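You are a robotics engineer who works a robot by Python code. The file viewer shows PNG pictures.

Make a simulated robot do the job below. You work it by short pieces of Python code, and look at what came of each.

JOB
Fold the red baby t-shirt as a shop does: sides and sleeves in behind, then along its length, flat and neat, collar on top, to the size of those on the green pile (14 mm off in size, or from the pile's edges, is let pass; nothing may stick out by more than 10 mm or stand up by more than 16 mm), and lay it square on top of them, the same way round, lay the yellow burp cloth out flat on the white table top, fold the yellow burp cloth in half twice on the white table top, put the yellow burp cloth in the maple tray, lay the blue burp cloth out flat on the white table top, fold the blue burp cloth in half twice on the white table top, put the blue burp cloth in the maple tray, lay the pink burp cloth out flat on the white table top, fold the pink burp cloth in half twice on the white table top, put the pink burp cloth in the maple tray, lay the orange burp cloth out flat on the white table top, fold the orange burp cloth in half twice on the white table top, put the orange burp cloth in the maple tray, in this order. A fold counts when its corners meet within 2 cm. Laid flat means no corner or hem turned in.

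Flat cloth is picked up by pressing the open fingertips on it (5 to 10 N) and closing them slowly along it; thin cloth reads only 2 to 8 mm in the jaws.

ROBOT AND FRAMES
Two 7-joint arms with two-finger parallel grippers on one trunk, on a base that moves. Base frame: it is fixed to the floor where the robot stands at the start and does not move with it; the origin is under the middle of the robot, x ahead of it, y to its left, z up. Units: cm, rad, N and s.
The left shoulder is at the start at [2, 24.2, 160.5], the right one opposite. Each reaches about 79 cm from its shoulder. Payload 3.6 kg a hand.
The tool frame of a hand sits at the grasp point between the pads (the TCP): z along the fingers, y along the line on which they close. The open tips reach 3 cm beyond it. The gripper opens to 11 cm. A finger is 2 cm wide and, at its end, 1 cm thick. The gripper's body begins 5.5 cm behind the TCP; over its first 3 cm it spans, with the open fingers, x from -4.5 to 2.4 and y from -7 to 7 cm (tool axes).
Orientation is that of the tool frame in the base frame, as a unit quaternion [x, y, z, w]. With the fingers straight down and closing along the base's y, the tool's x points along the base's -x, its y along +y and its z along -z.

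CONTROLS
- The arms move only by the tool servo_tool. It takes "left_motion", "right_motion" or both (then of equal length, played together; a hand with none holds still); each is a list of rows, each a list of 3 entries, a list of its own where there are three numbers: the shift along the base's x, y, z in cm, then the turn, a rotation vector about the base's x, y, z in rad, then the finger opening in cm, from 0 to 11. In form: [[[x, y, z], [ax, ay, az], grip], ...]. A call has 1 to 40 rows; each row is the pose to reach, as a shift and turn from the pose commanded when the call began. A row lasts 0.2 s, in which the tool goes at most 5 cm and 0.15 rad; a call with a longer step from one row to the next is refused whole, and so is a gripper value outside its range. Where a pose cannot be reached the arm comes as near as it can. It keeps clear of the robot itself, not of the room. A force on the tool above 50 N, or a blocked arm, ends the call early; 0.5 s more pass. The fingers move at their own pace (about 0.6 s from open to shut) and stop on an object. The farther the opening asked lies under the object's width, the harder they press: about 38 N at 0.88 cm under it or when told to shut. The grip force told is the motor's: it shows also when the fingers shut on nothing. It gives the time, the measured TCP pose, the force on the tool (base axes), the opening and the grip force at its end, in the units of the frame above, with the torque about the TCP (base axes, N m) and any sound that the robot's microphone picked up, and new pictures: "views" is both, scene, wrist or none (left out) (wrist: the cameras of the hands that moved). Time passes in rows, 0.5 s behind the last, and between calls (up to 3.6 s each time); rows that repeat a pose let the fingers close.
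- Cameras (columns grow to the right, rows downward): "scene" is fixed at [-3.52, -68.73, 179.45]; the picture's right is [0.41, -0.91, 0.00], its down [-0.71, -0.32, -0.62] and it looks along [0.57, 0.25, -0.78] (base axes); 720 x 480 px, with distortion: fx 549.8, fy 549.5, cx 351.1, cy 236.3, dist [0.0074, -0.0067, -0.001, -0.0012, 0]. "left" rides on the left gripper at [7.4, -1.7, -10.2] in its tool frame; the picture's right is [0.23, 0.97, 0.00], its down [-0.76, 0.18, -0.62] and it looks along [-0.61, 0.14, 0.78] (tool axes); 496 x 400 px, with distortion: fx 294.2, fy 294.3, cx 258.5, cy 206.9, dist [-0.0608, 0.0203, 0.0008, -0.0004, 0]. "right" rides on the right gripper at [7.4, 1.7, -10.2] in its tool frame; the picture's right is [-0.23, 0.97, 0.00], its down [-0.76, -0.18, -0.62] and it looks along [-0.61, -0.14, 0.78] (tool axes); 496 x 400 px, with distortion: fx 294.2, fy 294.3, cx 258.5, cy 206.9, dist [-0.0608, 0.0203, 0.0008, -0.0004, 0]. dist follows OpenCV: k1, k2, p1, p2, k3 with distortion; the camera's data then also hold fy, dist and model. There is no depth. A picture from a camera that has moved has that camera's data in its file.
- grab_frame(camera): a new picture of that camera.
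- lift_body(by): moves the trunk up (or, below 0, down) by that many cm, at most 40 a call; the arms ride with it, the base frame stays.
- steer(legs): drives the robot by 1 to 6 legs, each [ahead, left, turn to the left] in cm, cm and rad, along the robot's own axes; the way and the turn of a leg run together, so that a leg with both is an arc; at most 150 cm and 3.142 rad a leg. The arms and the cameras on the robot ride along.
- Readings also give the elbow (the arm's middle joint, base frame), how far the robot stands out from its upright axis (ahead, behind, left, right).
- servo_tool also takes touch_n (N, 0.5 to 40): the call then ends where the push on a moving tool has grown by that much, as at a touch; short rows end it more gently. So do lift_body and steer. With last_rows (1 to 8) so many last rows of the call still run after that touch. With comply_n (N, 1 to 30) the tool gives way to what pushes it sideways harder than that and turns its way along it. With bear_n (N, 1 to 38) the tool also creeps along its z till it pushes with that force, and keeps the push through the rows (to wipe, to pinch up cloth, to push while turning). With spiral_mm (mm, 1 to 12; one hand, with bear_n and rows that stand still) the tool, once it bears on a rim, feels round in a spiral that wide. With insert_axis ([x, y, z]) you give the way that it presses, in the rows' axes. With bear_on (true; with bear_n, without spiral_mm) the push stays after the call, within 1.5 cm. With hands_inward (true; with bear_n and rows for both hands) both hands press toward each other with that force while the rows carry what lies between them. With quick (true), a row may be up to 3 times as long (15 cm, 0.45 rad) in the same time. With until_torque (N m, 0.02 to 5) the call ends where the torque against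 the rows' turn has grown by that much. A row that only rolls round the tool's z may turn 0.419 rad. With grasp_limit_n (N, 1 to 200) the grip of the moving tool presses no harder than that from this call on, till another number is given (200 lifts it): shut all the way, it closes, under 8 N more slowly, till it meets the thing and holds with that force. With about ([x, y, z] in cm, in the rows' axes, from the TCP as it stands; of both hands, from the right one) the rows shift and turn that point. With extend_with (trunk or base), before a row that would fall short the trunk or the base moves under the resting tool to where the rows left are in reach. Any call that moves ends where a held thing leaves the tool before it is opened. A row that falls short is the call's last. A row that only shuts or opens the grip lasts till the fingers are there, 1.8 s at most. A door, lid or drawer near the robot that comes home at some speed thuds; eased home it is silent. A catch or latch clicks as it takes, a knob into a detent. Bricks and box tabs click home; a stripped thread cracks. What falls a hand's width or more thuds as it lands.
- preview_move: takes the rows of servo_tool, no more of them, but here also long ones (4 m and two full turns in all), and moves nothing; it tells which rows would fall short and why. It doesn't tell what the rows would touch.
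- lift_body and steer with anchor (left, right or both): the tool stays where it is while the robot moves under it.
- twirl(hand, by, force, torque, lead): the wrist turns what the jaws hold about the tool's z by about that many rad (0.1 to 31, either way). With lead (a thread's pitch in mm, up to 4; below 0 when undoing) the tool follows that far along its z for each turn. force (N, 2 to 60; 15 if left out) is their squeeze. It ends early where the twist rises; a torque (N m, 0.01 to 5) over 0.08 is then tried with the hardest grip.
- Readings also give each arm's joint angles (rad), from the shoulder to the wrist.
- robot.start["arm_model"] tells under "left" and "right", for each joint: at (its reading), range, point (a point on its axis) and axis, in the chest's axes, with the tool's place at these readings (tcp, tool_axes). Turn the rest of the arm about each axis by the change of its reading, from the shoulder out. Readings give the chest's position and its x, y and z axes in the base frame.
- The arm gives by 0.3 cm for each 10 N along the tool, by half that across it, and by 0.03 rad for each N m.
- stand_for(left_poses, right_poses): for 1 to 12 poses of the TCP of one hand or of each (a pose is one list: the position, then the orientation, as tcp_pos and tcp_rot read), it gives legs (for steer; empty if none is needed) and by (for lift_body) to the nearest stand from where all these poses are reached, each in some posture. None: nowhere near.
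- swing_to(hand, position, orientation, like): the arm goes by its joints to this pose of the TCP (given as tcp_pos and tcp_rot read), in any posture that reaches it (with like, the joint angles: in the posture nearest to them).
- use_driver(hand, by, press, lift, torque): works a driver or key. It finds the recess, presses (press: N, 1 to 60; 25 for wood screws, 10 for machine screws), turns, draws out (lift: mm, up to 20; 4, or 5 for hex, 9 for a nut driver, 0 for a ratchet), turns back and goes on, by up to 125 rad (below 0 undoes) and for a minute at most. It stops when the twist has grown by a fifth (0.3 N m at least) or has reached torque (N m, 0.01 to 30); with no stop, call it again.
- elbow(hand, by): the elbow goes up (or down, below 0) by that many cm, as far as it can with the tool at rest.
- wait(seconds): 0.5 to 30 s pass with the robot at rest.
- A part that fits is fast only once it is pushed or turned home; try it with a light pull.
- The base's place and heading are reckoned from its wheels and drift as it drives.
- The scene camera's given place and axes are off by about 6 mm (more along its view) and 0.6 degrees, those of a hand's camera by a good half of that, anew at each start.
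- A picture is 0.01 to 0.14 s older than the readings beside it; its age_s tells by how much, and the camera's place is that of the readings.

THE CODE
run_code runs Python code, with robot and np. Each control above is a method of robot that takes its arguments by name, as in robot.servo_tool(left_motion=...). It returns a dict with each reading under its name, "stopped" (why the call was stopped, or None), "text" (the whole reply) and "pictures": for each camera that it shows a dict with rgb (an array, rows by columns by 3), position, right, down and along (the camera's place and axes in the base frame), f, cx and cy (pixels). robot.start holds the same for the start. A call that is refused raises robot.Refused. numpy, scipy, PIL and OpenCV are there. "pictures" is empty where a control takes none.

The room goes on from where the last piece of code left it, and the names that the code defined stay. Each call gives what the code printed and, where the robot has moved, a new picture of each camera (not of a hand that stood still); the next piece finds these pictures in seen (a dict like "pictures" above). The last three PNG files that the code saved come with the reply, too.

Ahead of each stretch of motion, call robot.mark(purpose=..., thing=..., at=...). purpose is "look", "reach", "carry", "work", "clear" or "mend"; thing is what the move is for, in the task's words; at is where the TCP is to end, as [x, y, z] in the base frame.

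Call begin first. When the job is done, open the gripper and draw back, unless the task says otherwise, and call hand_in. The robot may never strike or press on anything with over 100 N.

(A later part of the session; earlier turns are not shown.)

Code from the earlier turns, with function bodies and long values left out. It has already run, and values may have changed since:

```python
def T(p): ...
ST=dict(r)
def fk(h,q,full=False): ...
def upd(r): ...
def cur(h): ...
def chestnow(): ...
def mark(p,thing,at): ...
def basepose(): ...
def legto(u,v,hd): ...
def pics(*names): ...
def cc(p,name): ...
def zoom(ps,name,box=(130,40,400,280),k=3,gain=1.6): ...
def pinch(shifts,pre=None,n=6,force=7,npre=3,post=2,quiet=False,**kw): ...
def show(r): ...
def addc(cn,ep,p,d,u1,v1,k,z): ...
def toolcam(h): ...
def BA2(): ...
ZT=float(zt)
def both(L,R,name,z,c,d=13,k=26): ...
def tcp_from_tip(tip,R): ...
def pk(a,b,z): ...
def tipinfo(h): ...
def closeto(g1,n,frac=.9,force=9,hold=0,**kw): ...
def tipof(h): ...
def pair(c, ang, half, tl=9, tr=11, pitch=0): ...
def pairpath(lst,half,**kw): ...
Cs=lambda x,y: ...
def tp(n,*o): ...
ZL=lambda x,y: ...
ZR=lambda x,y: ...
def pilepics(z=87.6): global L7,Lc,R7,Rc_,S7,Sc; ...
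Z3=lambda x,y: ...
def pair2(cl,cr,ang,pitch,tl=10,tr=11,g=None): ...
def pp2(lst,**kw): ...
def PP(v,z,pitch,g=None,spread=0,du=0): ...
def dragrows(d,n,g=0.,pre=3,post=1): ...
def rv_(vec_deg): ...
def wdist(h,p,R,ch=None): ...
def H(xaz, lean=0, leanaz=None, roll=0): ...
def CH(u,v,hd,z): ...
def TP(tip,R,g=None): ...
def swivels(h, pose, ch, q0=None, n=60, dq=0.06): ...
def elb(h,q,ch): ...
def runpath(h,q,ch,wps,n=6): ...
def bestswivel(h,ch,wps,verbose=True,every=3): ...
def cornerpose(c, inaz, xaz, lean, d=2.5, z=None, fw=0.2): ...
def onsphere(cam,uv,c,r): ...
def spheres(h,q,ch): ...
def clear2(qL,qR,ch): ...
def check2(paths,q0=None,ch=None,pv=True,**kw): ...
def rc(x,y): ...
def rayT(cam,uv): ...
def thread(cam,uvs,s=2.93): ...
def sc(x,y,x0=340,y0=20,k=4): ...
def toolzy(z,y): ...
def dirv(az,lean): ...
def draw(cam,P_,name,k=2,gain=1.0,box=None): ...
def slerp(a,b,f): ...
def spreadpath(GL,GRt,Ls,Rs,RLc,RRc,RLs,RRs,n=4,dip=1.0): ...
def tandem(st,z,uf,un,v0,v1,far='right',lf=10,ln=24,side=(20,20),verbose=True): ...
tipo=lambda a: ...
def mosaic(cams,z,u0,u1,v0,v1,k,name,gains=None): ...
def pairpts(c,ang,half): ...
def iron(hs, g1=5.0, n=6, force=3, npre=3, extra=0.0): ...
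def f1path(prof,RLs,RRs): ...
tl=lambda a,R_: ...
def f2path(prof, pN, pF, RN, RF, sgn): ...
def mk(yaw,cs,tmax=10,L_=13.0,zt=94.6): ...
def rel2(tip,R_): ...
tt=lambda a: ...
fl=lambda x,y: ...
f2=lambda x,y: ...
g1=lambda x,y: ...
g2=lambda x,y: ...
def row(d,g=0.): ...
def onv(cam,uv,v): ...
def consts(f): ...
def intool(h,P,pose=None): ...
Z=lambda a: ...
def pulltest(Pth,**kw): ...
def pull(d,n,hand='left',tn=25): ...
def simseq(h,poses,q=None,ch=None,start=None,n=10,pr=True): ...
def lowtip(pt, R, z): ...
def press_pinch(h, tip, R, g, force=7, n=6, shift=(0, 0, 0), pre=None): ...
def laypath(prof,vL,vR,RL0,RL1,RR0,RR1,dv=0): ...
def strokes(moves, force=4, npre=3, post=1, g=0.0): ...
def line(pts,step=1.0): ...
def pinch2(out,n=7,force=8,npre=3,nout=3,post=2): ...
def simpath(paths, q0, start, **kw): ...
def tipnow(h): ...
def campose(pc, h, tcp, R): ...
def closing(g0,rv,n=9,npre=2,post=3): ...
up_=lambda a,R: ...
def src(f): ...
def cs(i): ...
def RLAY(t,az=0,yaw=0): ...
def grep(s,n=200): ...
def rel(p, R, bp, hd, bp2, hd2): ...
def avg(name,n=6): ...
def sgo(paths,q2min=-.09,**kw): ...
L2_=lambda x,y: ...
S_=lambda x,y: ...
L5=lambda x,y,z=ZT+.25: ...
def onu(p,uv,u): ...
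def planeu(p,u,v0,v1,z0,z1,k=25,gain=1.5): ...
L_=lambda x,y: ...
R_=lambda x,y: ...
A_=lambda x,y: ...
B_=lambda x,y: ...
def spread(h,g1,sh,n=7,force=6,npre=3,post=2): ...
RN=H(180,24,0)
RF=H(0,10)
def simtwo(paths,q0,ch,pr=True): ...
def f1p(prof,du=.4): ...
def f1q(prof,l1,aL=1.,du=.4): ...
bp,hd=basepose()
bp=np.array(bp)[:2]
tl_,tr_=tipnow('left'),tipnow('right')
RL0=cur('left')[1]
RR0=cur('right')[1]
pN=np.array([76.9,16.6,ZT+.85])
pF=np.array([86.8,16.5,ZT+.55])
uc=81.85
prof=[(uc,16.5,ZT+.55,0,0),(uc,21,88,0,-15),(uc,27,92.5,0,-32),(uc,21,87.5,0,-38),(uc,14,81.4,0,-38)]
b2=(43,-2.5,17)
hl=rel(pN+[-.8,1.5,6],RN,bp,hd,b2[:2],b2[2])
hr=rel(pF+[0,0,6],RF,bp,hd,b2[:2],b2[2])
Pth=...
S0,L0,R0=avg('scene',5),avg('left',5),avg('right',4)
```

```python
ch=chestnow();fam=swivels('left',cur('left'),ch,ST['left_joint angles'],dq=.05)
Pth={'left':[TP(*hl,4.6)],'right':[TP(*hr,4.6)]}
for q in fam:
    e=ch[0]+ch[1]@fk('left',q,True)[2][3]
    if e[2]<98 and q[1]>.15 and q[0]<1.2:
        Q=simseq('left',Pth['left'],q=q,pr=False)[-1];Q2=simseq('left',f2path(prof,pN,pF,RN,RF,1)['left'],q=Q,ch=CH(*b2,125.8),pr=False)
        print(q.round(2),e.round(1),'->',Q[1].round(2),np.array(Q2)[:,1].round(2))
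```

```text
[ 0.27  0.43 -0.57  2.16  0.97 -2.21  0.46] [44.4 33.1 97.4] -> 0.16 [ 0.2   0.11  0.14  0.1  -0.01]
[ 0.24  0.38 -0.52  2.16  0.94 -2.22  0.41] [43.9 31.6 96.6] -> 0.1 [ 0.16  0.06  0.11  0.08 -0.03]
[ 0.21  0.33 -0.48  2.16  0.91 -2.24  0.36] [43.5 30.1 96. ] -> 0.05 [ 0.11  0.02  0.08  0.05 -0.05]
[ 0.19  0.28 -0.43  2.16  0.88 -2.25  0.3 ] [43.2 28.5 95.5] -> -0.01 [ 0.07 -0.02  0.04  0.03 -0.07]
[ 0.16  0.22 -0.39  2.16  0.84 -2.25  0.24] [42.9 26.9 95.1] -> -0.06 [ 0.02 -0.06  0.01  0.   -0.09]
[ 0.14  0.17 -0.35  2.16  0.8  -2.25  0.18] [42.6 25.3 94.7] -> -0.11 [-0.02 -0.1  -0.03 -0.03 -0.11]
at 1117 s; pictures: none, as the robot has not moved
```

```python
mark('reach','pink burp cloth',tcp_from_tip(pN,RN))
r=upd(robot.elbow(hand='left',by=3.5));print(T(r['left_elbow']).round(1),r['left_joint angles'],r['stopped'])
q=check2(Pth,pv=False)
```

```text
[44.3 33.1 97.6] [0.272, 0.426, -0.567, 2.162, 0.977, -2.213, 0.463] None
  left q_end [ 0.06  0.16 -0.52  2.23  0.75 -2.12  0.99] elb [40.2 23.8 94.4] | arm max v 38.5, elbow min z 94.4, q2min 0.16 q4min 2.16 q6 -2.22..-2.12 err 0.0
  right q_end [ 1.4  -0.06 -1.8   1.26  1.66 -1.56 -0.96] elb [ 78.1 -15.9 116.7] | arm max v 19.1, elbow min z 116.7, q2min -0.06 q4min 1.26 q6 -1.66..-1.56 err 0.0
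  clearance 2.8 (13, 17) row 5
at 1118 s; pictures: scene
```

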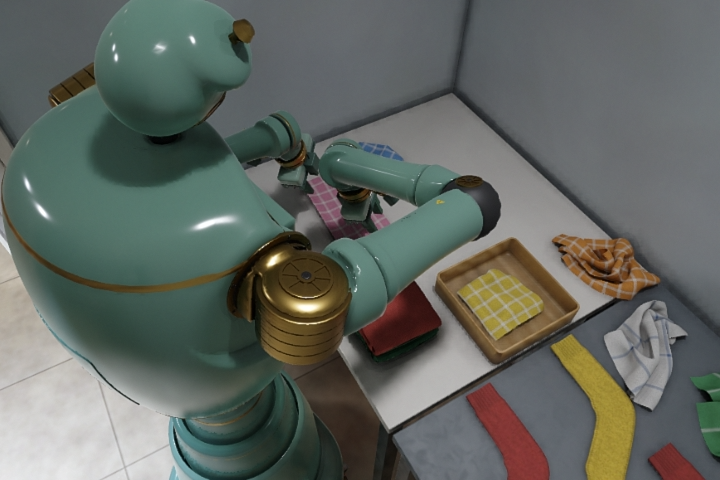

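```python
r=sgo(Pth,step=3.5,cmin=1.5,quiet=True)
leg=legto(*b2);print(leg)
r=upd(robot.steer(legs=[leg]));show(r);print(basepose(),tipnow('left').round(1),tipnow('right').round(1))
S0,L0,R0=avg('scene',5),avg('left',5),avg('right',4)
zoom([L0,R0],'a.png',box=(0,0,496,300),k=2,gain=1.6)
mosaic([cc(L0,'left'),cc(R0,'right')],ZT+.6,70,104,-2,36,25,'m.png',gains=[1.6,1.3])
```

```text
[4.36870817272992, 0.6593355844290368, 0.07653346048710286]
t=1121.9 stopped: None
  > stops so far: 4, the hardest at 51 N
  left [75.07 17.78 89.5 ] z [ 0.41  0.   -0.91] F [-0.66  0.38  0.1 ] op 4.5 0.1 elb [41.96 25.   94.2 ] q [ 0.06  0.14 -0.52  2.22  0.73 -2.12  0.99]
  right [86.36 16.54 89.36] z [ 0.17 -0.   -0.99] F [-0.47  1.14  0.6 ] op 4.57 0.1 elb [ 83.02 -11.31 116.39] q [ 1.39 -0.06 -1.79  1.26  1.66 -1.57 -0.96]
(array([43.54, -2.82]), np.float64(17.255913863117424)) [76.3 17.8 86.8] [86.9 16.5 86.4]
at 1122 s; pictures: scene, right, left, a.png, m.png
```

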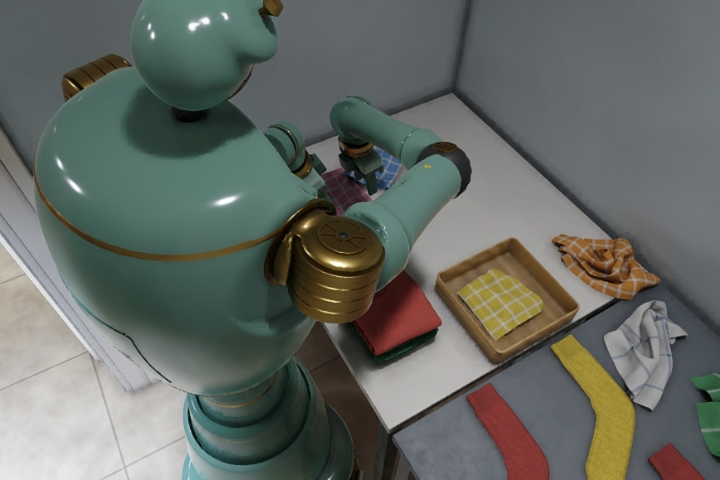

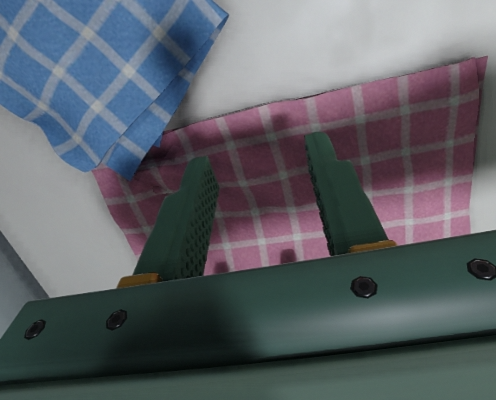

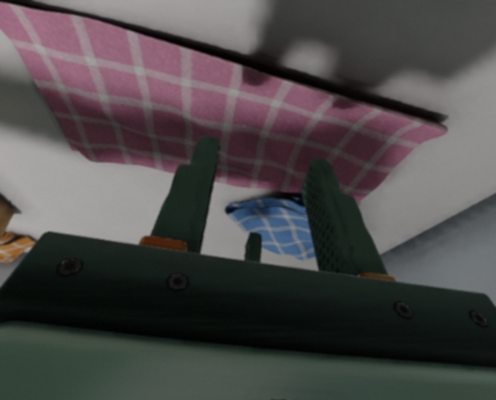

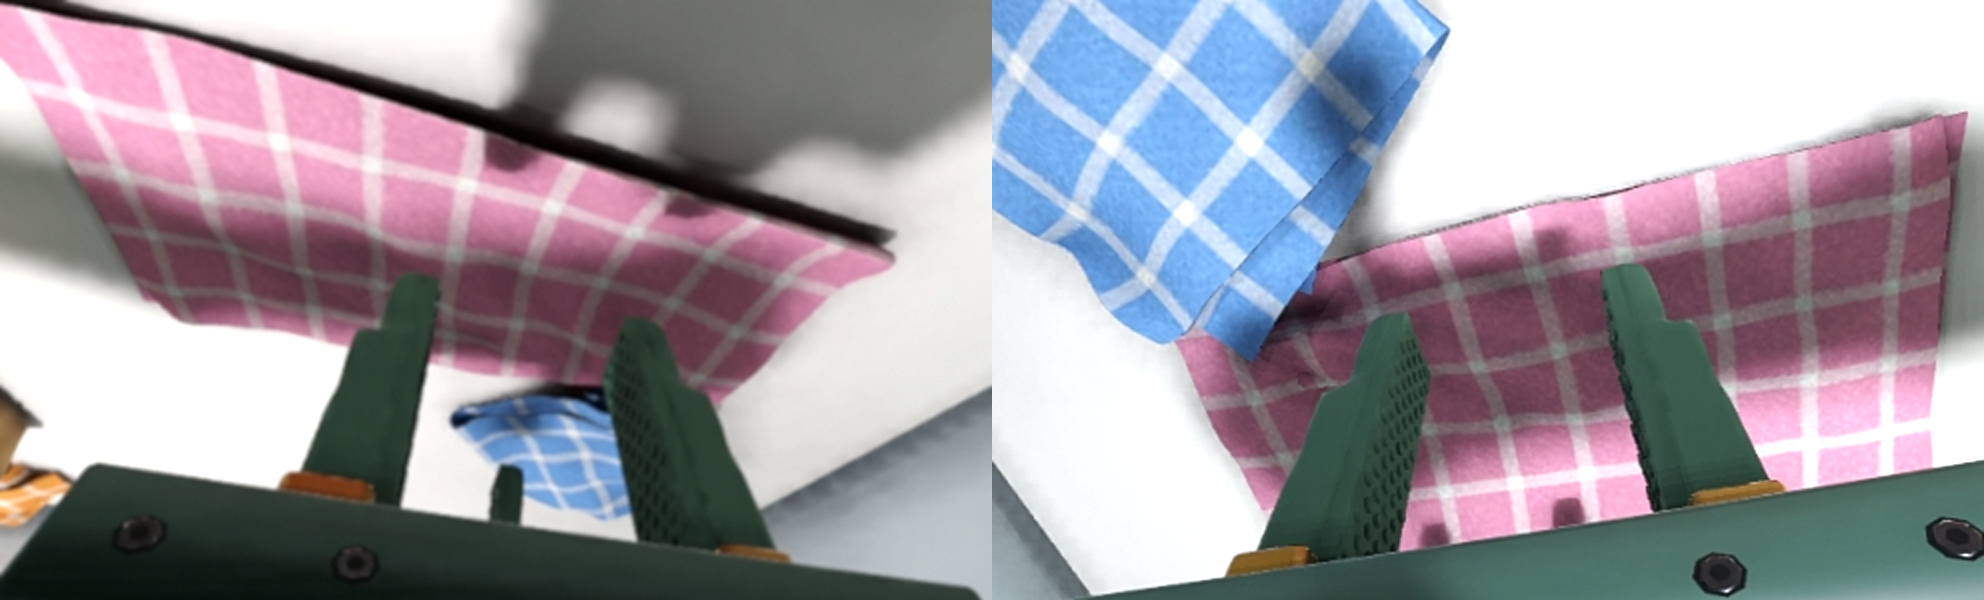

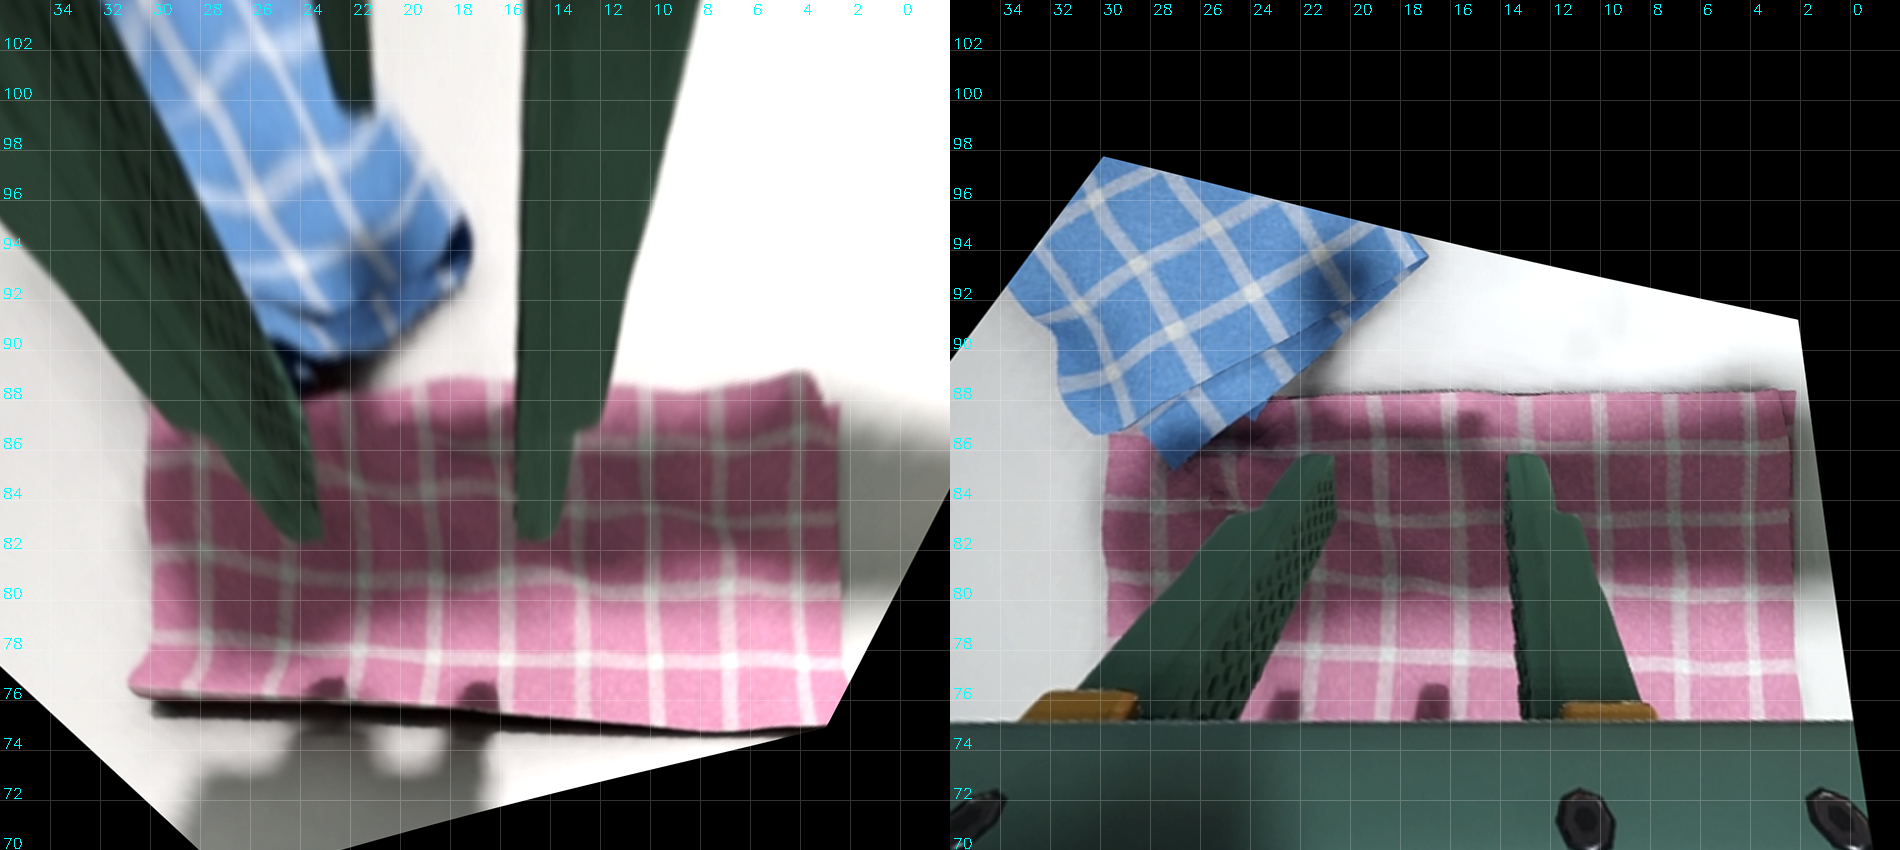

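```python
pN=np.array([77.0,16.85,ZT+.85]);pF=np.array([86.9,16.8,ZT+.55])
Pth={'left':[TP(pN+[-.2,0,1.8],RN,4.6),TP(pN,RN,4.6)],'right':[TP(pF+[0,0,1.8],RF,4.6),TP(pF,RF,4.6)]}
check2(Pth,pv=False)
mark('reach','pink burp cloth',tcp_from_tip(pN,RN))
r=sgo(Pth,step=[2.5,1.3],cmin=1.5,quiet=True)
P0=pics('left','right')
r=pinch({'left':[0,0,0],'right':[0,0,0]},n=10,force=10.5)
P=pics('left','right');zoom(P0,'a.png',box=(0,0,496,300),k=2,gain=1.6);zoom(P,'b.png',box=(100,40,420,300),k=3,gain=1.7);print(tipnow('left'),tipnow('right'))
```

```text
left q_end [ 0.07  0.22 -0.62  2.04  0.58 -1.81  0.94] elb [41.8 27.2 94.6] | arm max v 33.2, elbow min z 94.3, q2min 0.15 q4min 2.04 q6 -2.07..-1.81 err 0.0
  right q_end [ 1.27 -0.11 -1.83  1.08  1.54 -1.45 -1.07] elb [ 80.9  -9.9 113. ] | arm max v 24.3, elbow min z 113.0, q2min -0.11 q4min 1.08 q6 -1.55..-1.45 err 0.0
  clearance 3.0 (19, 13) row 3
t=1133.3 stopped: None
  > stops so far: 4, the hardest at 51 N
  left [76.02 17.11 83.25] z [ 0.41  0.   -0.91] F [0.55 1.78 8.7 ] op 0.53 5.4 elb [41.71 26.71 94.59] q [ 0.07  0.21 -0.61  2.03  0.57 -1.79  0.92]
  right [86.39 16.83 83.29] z [ 0.17  0.   -0.98] F [-1.67 -1.11 12.2 ] op 0.99 33.8 elb [ 80.62  -9.86 112.67] q [ 1.25 -0.12 -1.81  1.06  1.53 -1.45 -1.09]
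[77.24 17.11 80.51] [86.91 16.84 80.34]
at 1133 s; pictures: scene, right, left, a.png, b.png
```

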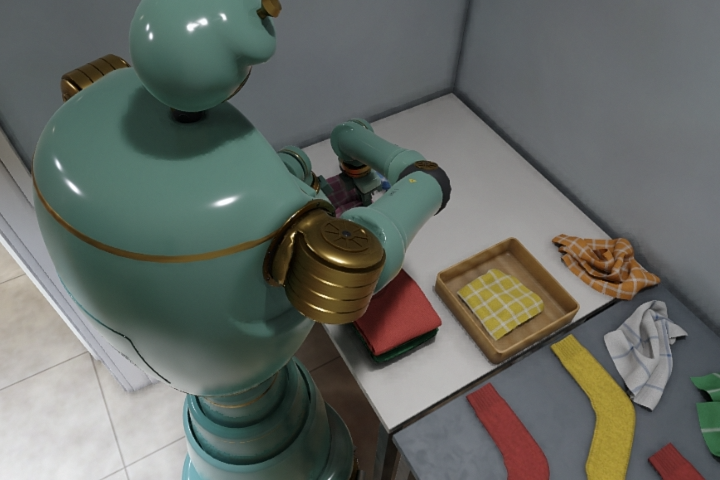

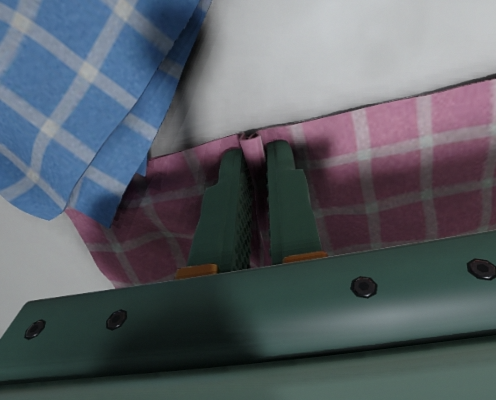

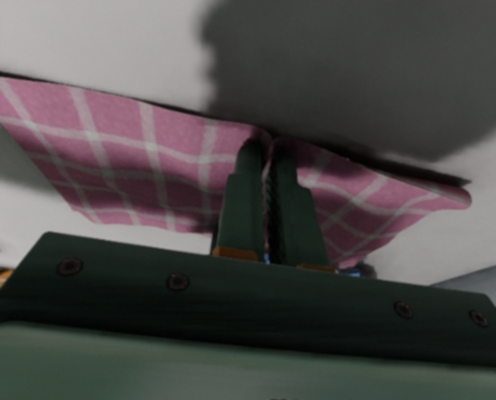

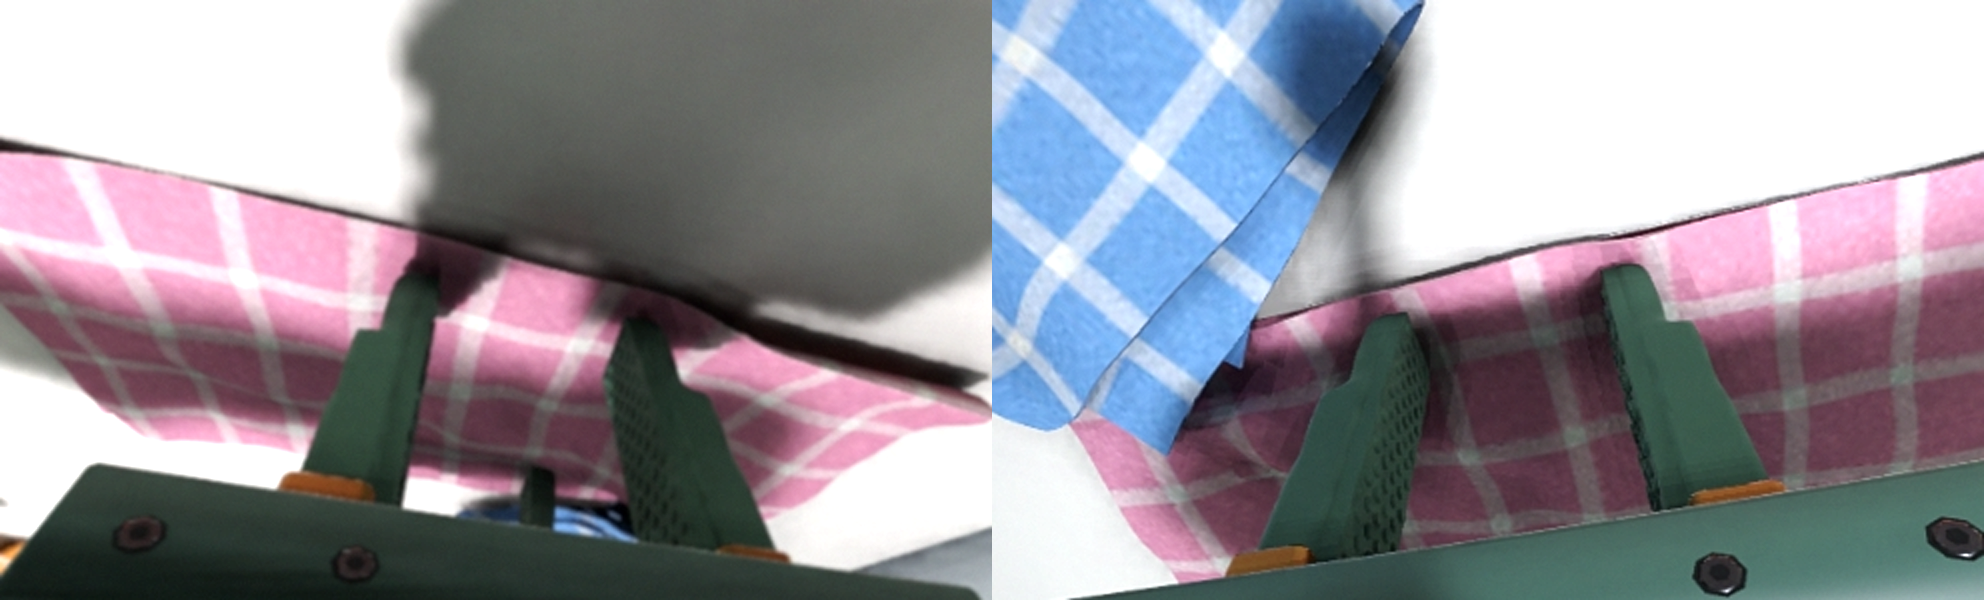

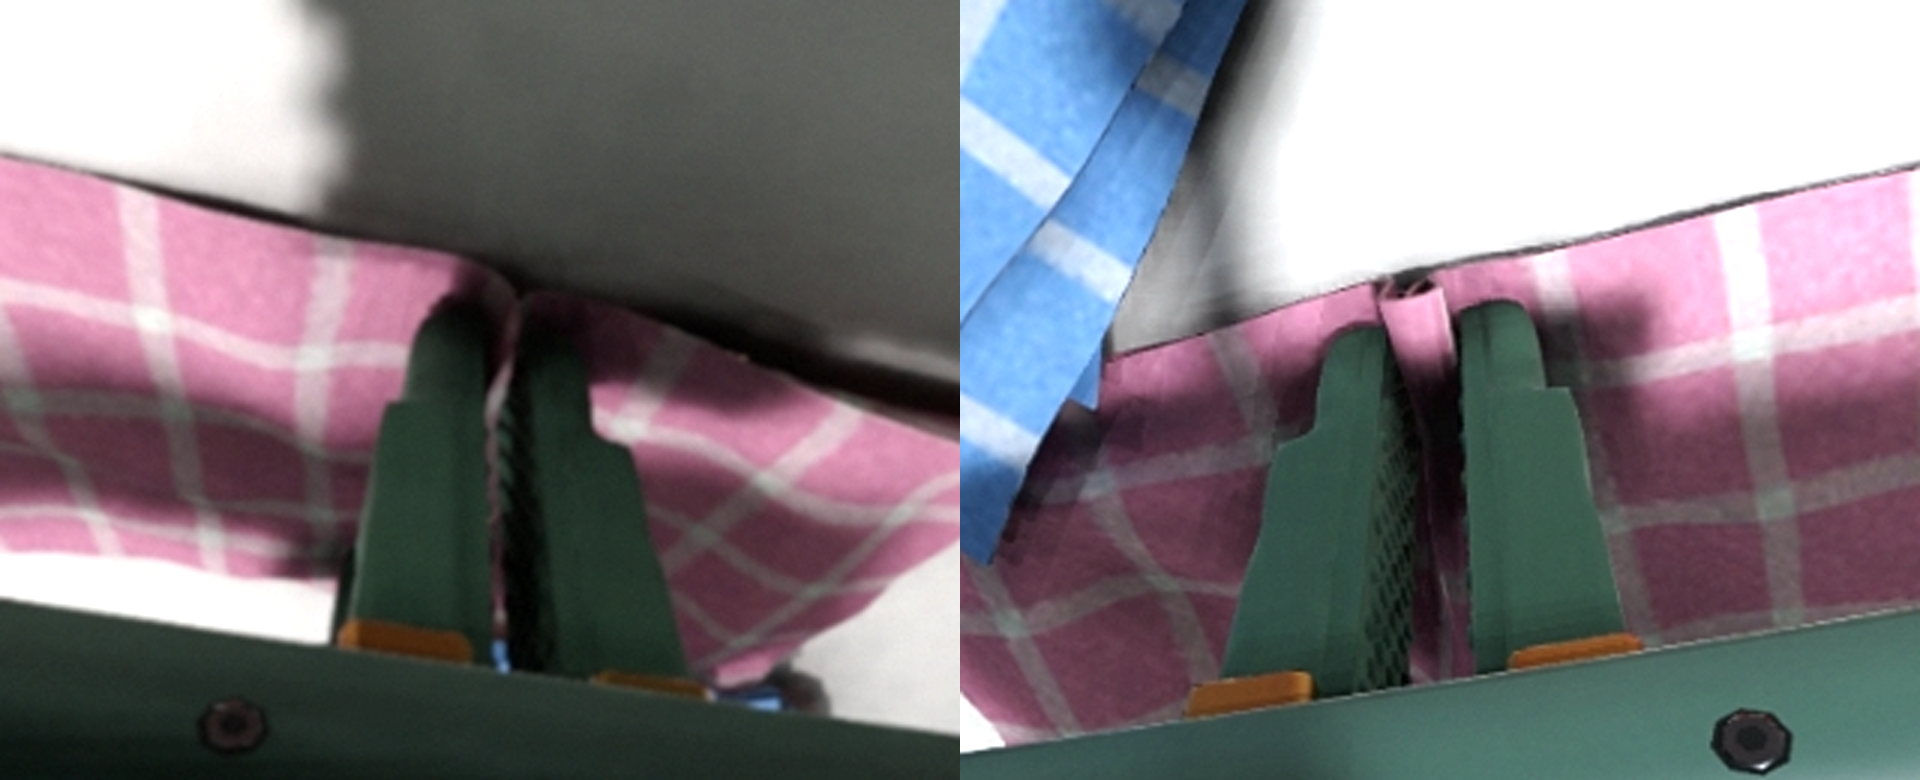

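```python
mark('work','pink burp cloth',cur('left')[0]+[0,10,13])
rows=[row([0,0,.08],0.),row([0,0,.16],0.),row([0,0,.22],0.),row([0,0,.22],0.),row([0,0,.22],0.)]
r=upd(robot.servo_tool(left_motion=rows,right_motion=rows,views='none'));show(r)
P=pics('left','right');zoom(P,'b.png',box=(140,60,380,260),k=4,gain=1.8);print(tipnow('left'),tipnow('right'))
```

```text
t=1134.3 stopped: None
  > stops so far: 4, the hardest at 51 N
  left [76.04 17.11 83.26] z [ 0.41  0.   -0.91] F [0.17 1.62 4.9 ] op 0.51 4.3 elb [41.71 26.71 94.59] q [ 0.07  0.21 -0.61  2.03  0.58 -1.8   0.92]
  right [86.4  16.89 83.31] z [ 0.17  0.   -0.98] F [ 0.43 -0.92  5.9 ] op 0.98 34.0 elb [ 80.62  -9.86 112.67] q [ 1.26 -0.12 -1.81  1.06  1.52 -1.45 -1.08]
[77.26 17.12 80.52] [86.92 16.89 80.36]
at 1134 s; pictures: scene, b.png
```

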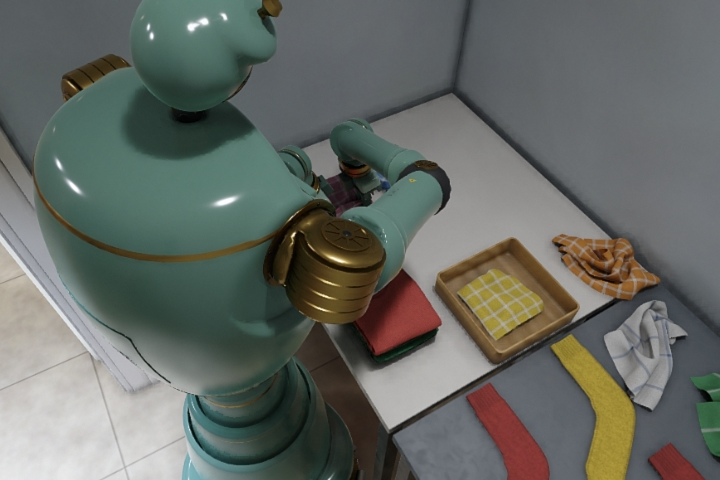

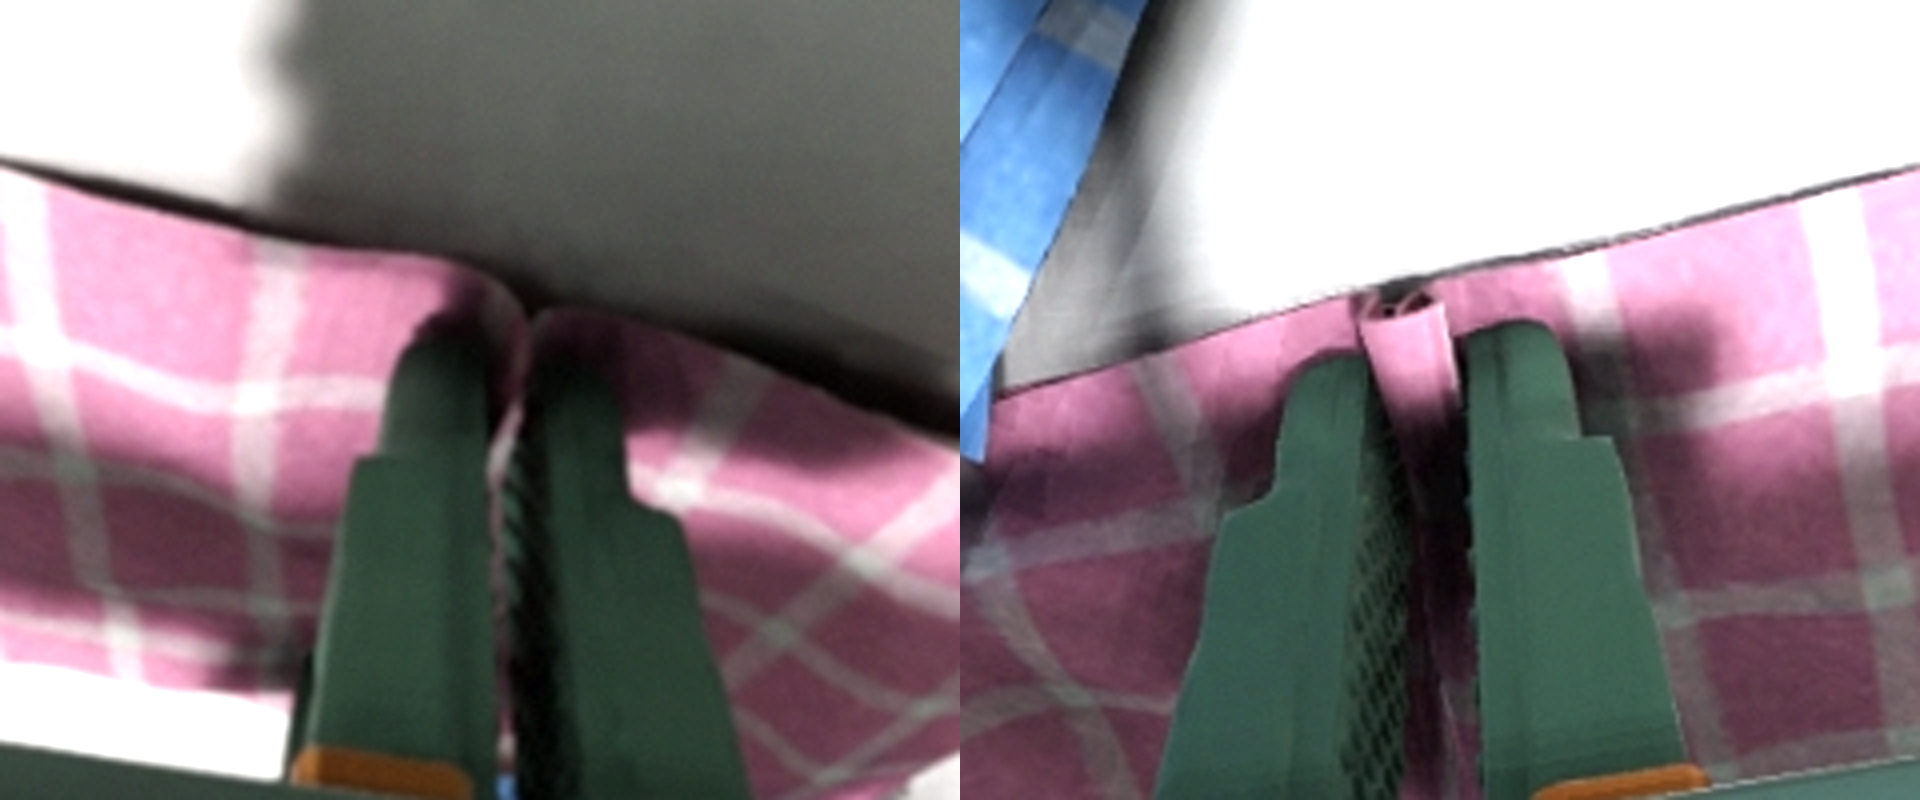

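```python
rows=[row([0,0,0],0.),row([0,0,0],0.),row([0,0,.08],0.),row([0,0,.16],0.),row([0,0,.22],0.),row([0,0,.22],0.)]
r=upd(robot.servo_tool(left_motion=rows,right_motion=rows,grasp_limit_n=200,views='none'));show(r)
P=pics('left','right');zoom(P,'b.png',box=(140,60,380,260),k=4,gain=1.8);print(tipnow('left'),tipnow('right'))
```

```text
t=1135.7 stopped: None
  > stops so far: 4, the hardest at 51 N
  left [76.06 17.09 83.29] z [ 0.4  -0.   -0.91] F [-0.34 -0.38  1.5 ] op 0.51 4.3 elb [41.76 26.78 94.58] q [ 0.07  0.21 -0.6   2.03  0.58 -1.8   0.92]
  right [86.38 16.83 83.32] z [ 0.18  0.   -0.98] F [0.59 1.06 3.7 ] op 0.98 33.0 elb [ 80.76 -10.   112.73] q [ 1.26 -0.12 -1.81  1.07  1.52 -1.45 -1.08]
[77.27 17.08 80.55] [86.9  16.84 80.37]
at 1136 s; pictures: scene, b.png
```

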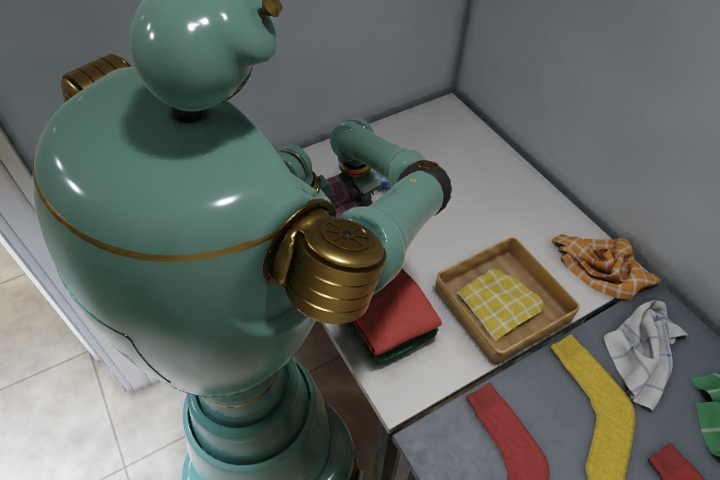

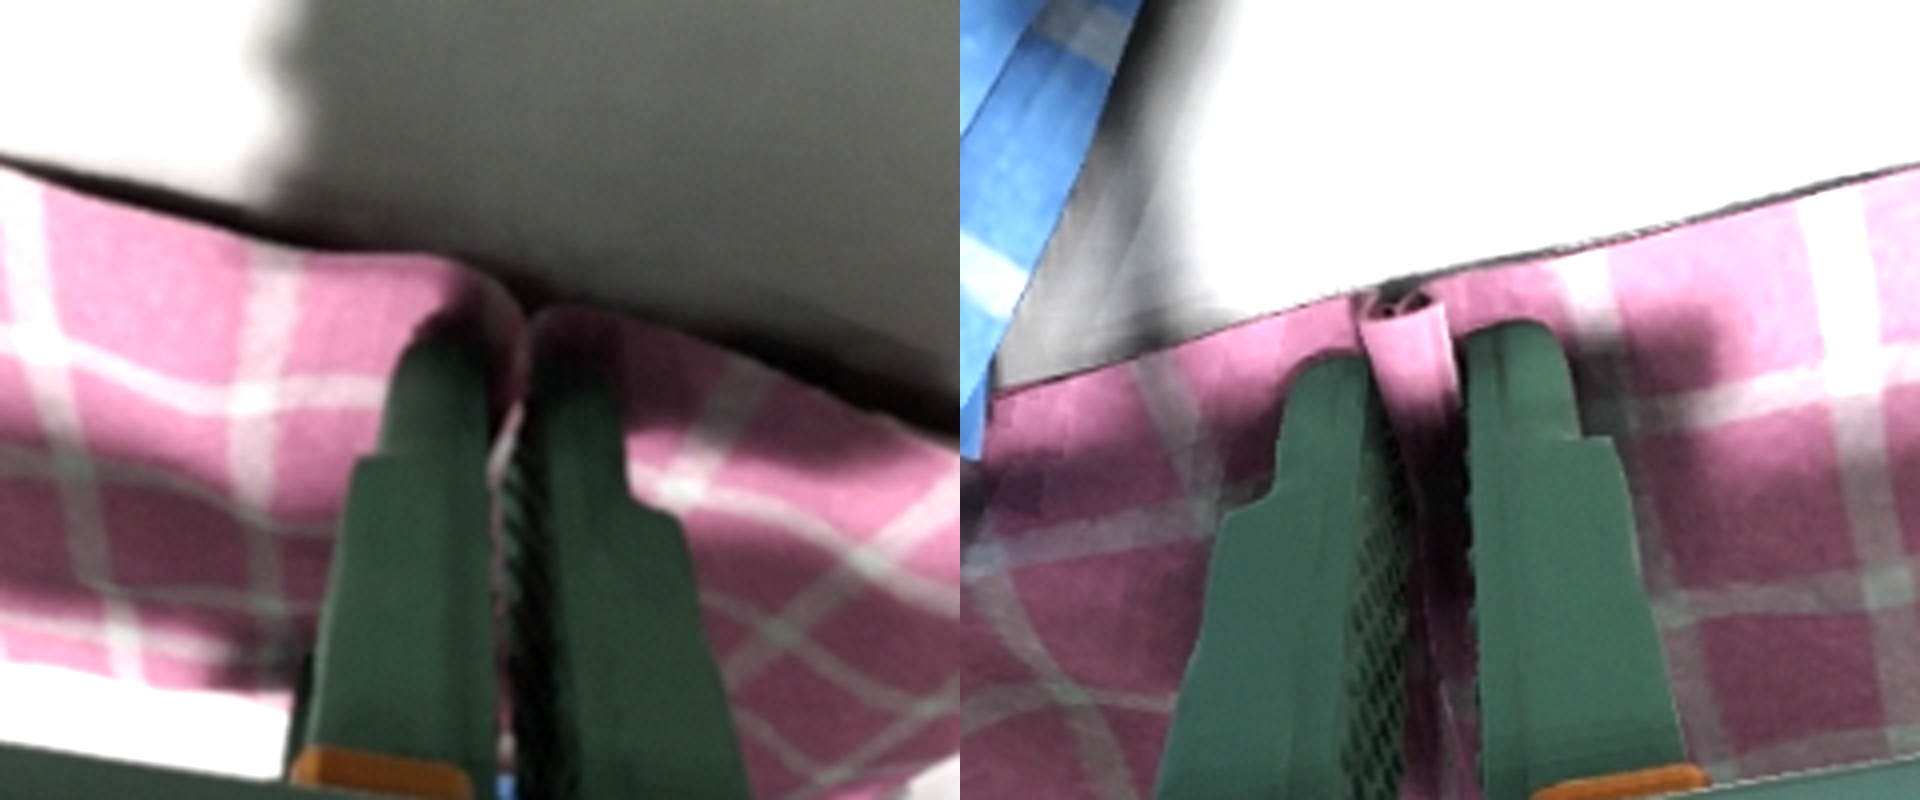

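```python
rows=[row([0,0,0],0.)]*4
r=upd(robot.servo_tool(left_motion=rows,right_motion=rows,grasp_limit_n=36,views='none'));show(r)
P=pics('left','right');zoom(P,'b.png',box=(140,60,380,260),k=4,gain=1.8);print(tipnow('left'),tipnow('right'))
```

```text
t=1136.7 stopped: None
  > stops so far: 4, the hardest at 51 N
  left [76.07 17.1  83.29] z [ 0.4  -0.   -0.91] F [-0.06  0.58  0.6 ] op 0.51 4.0 elb [41.76 26.78 94.58] q [ 0.07  0.21 -0.6   2.03  0.58 -1.8   0.92]
  right [86.38 16.83 83.32] z [ 0.18  0.   -0.98] F [0.96 0.21 4.2 ] op 0.98 32.8 elb [ 80.76 -10.   112.73] q [ 1.26 -0.12 -1.81  1.07  1.52 -1.45 -1.08]
[77.29 17.09 80.55] [86.9  16.84 80.37]
at 1137 s; pictures: scene, b.png
```

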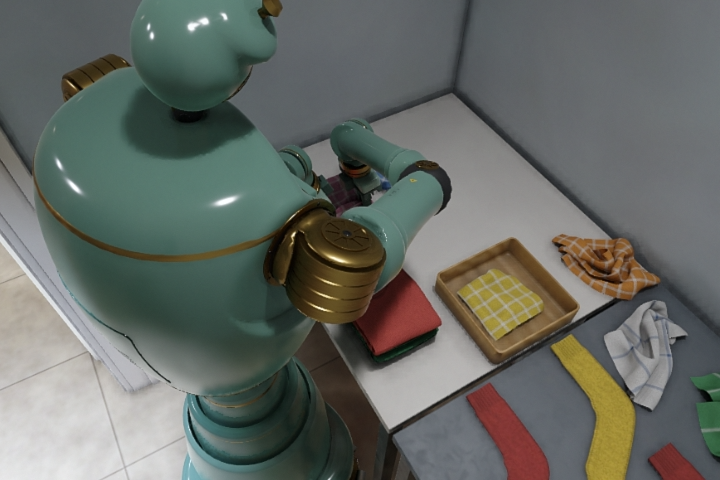

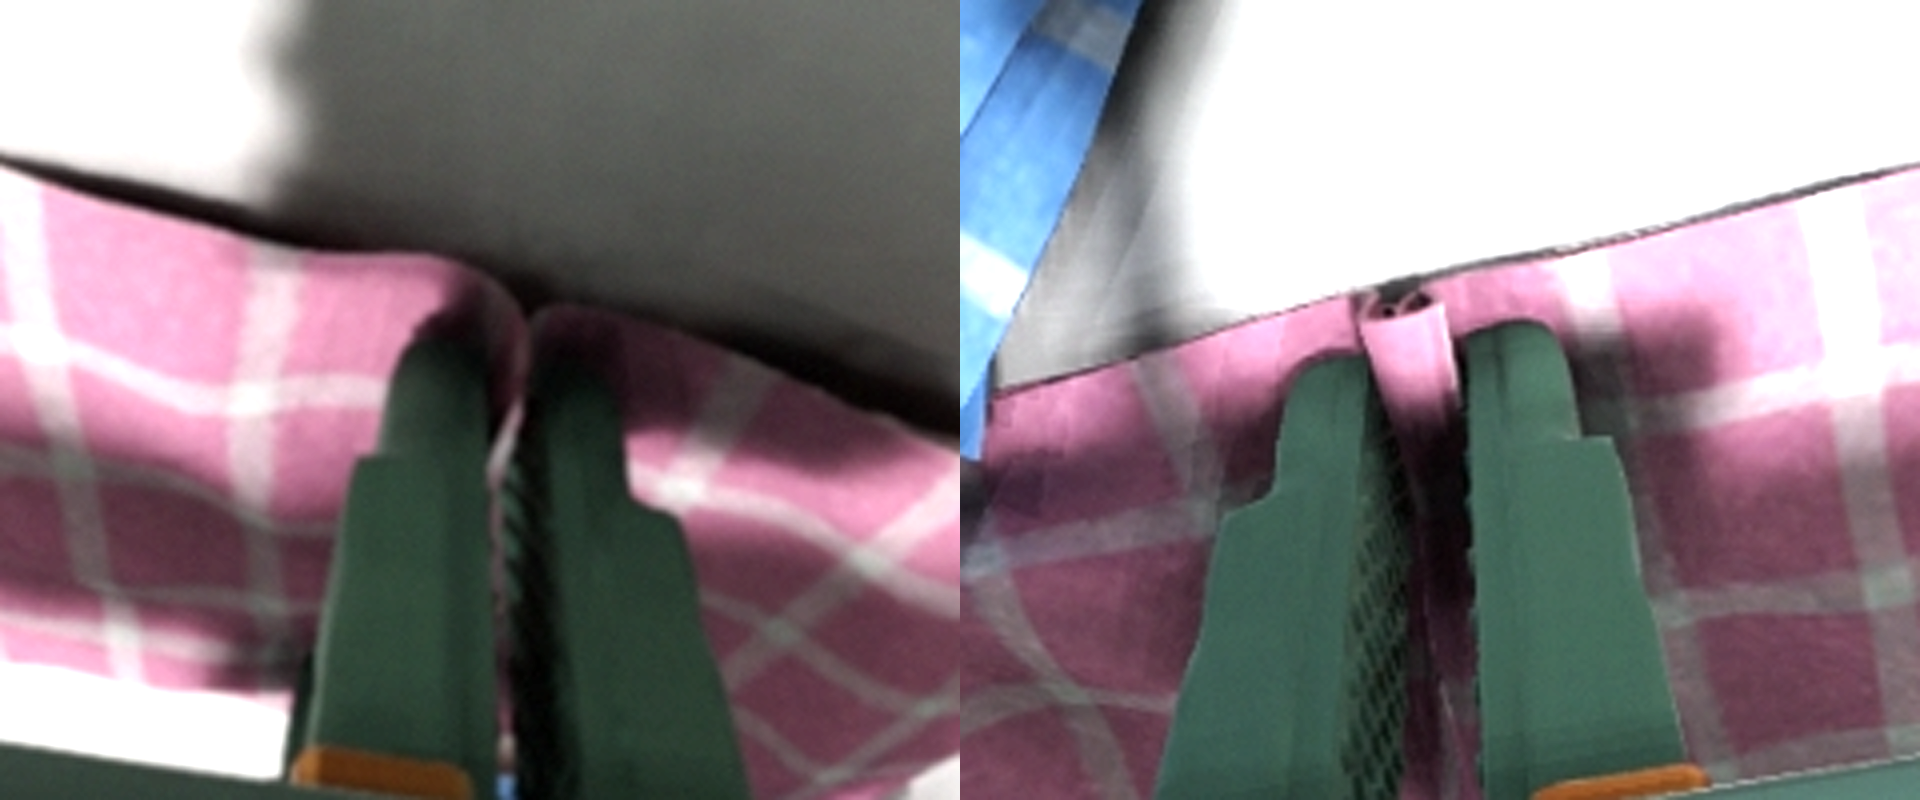

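```python
pN=tipnow('left');pF=tipnow('right');c0=(pN+pF)/2;print(pN,pF)
Pth=f2path([(c0[0],c0[1],pF[2]+.6,0,0),(c0[0],c0[1]+.1,pF[2]+1.5,0,0),(c0[0]-.1,c0[1]+.5,83.6,0,-3)],pN,pF,RN,RF,1)
r=sgo(Pth,step=[.3,.6,1.0],cmin=1.5)
P=pics('left','right');zoom(P,'b.png',box=(60,20,460,320),k=2.4,gain=1.8)
```

```text
[77.29 17.09 80.55] [86.9  16.84 80.37]
t=1138.7 stopped: None
  > stops so far: 4, the hardest at 51 N
  left [76.02 17.5  86.45] z [ 0.41  0.05 -0.91] F [ 0.   0.  -0.1] op 0.51 4.5 elb [42.29 25.78 94.3 ] q [ 0.07  0.17 -0.59  2.11  0.6  -1.97  0.94]
  right [86.31 17.21 86.41] z [ 0.17  0.05 -0.98] F [-0.07 -0.92  0.2 ] op 0.97 32.8 elb [ 82.25 -11.27 114.22] q [ 1.31 -0.07 -1.78  1.19  1.55 -1.48 -1.02]
at 1139 s; pictures: scene, right, left, b.png
```

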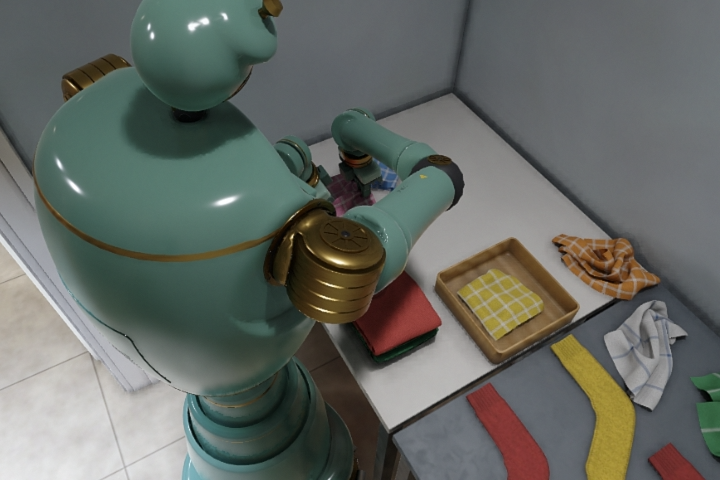

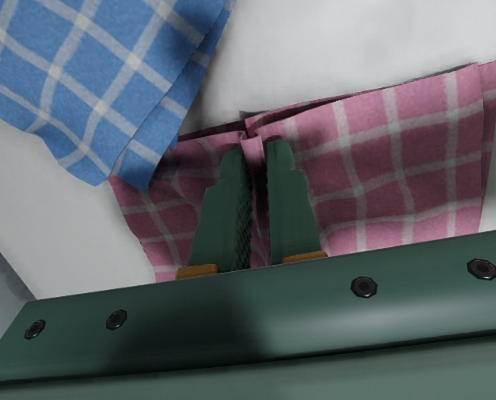

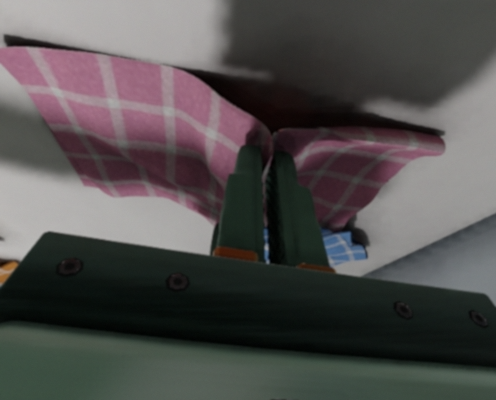

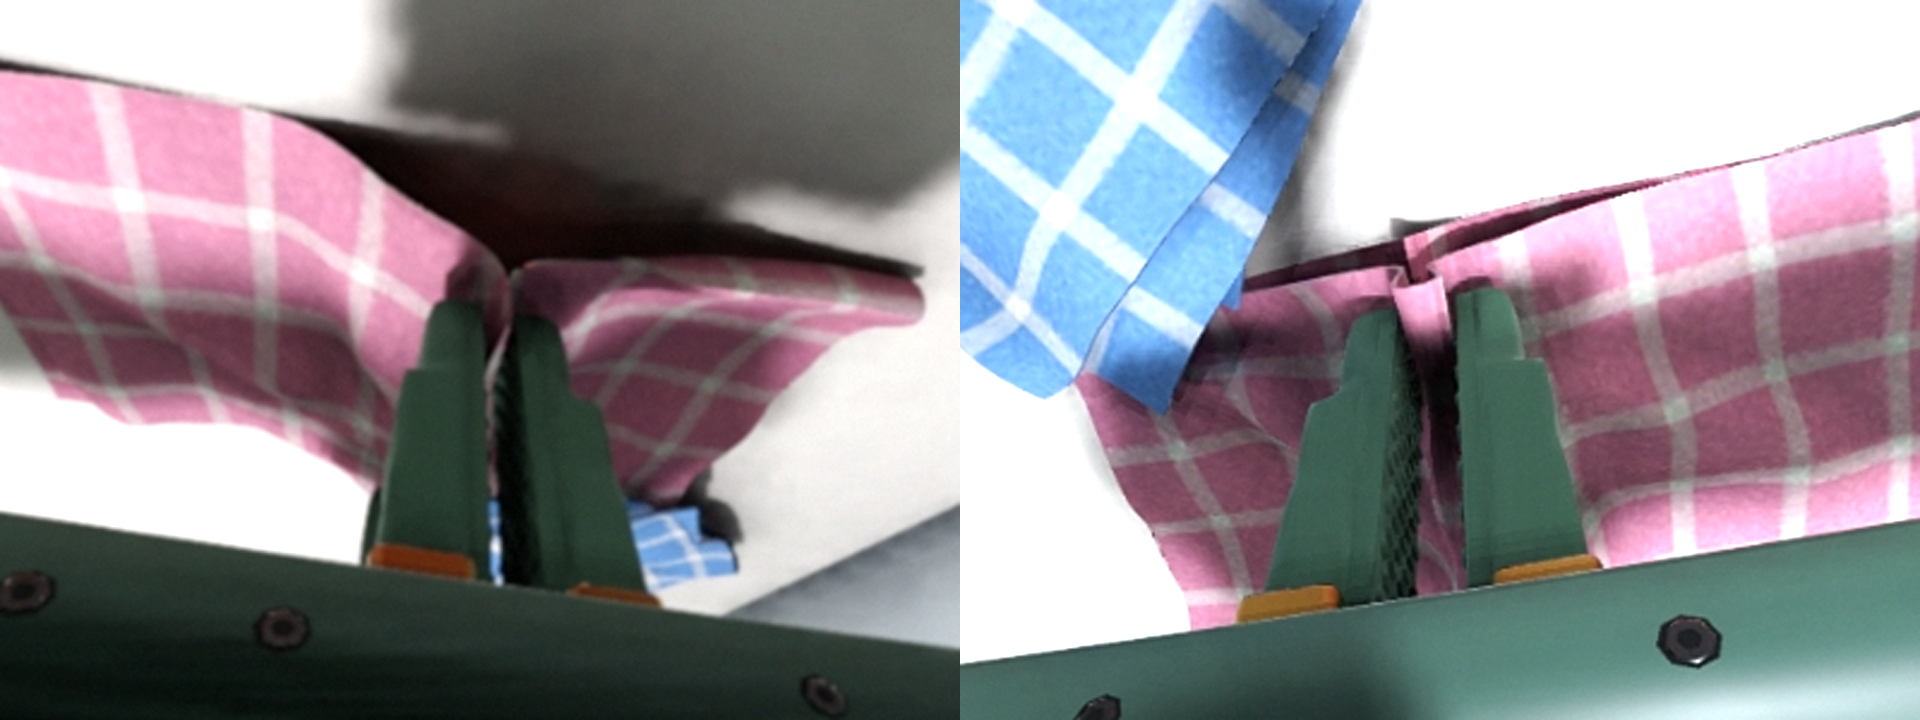

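```python
mark('mend','pink burp cloth',tcp_from_tip(pF,RF))
Pth={'left':[TP(pN+[0,0,.9],RN,0),TP(pN+[0,0,.2],RN,0),TP(pN+[0,0,.2],RN,0)],
     'right':[TP(pF+[0,0,.9],RF,0),TP(pF+[0,0,.35],RF,0),TP(pF+[0,.6,.35],RF,2.3)]}
r=sgo(Pth,step=[1.2,.4,.3],cmin=1.5,hold=2)
P=pics('left','right');zoom(P,'b.png',box=(120,40,400,260),k=3.5,gain=1.8)
```

```text
t=1141.2 stopped: None
  > stops so far: 4, the hardest at 51 N
  left [76.2  16.97 83.43] z [ 0.41  0.   -0.91] F [-0.44 -0.58 -0.3 ] op 0.51 4.0 elb [41.73 26.67 94.47] q [ 0.07  0.2  -0.6   2.04  0.58 -1.81  0.92]
  right [86.39 17.4  83.82] z [ 0.17 -0.   -0.98] F [-0.45  1.28  0.4 ] op 2.3 0.1 elb [ 80.35  -9.49 112.75] q [ 1.26 -0.14 -1.8   1.04  1.53 -1.47 -1.08]
at 1141 s; pictures: scene, right, left, b.png
```

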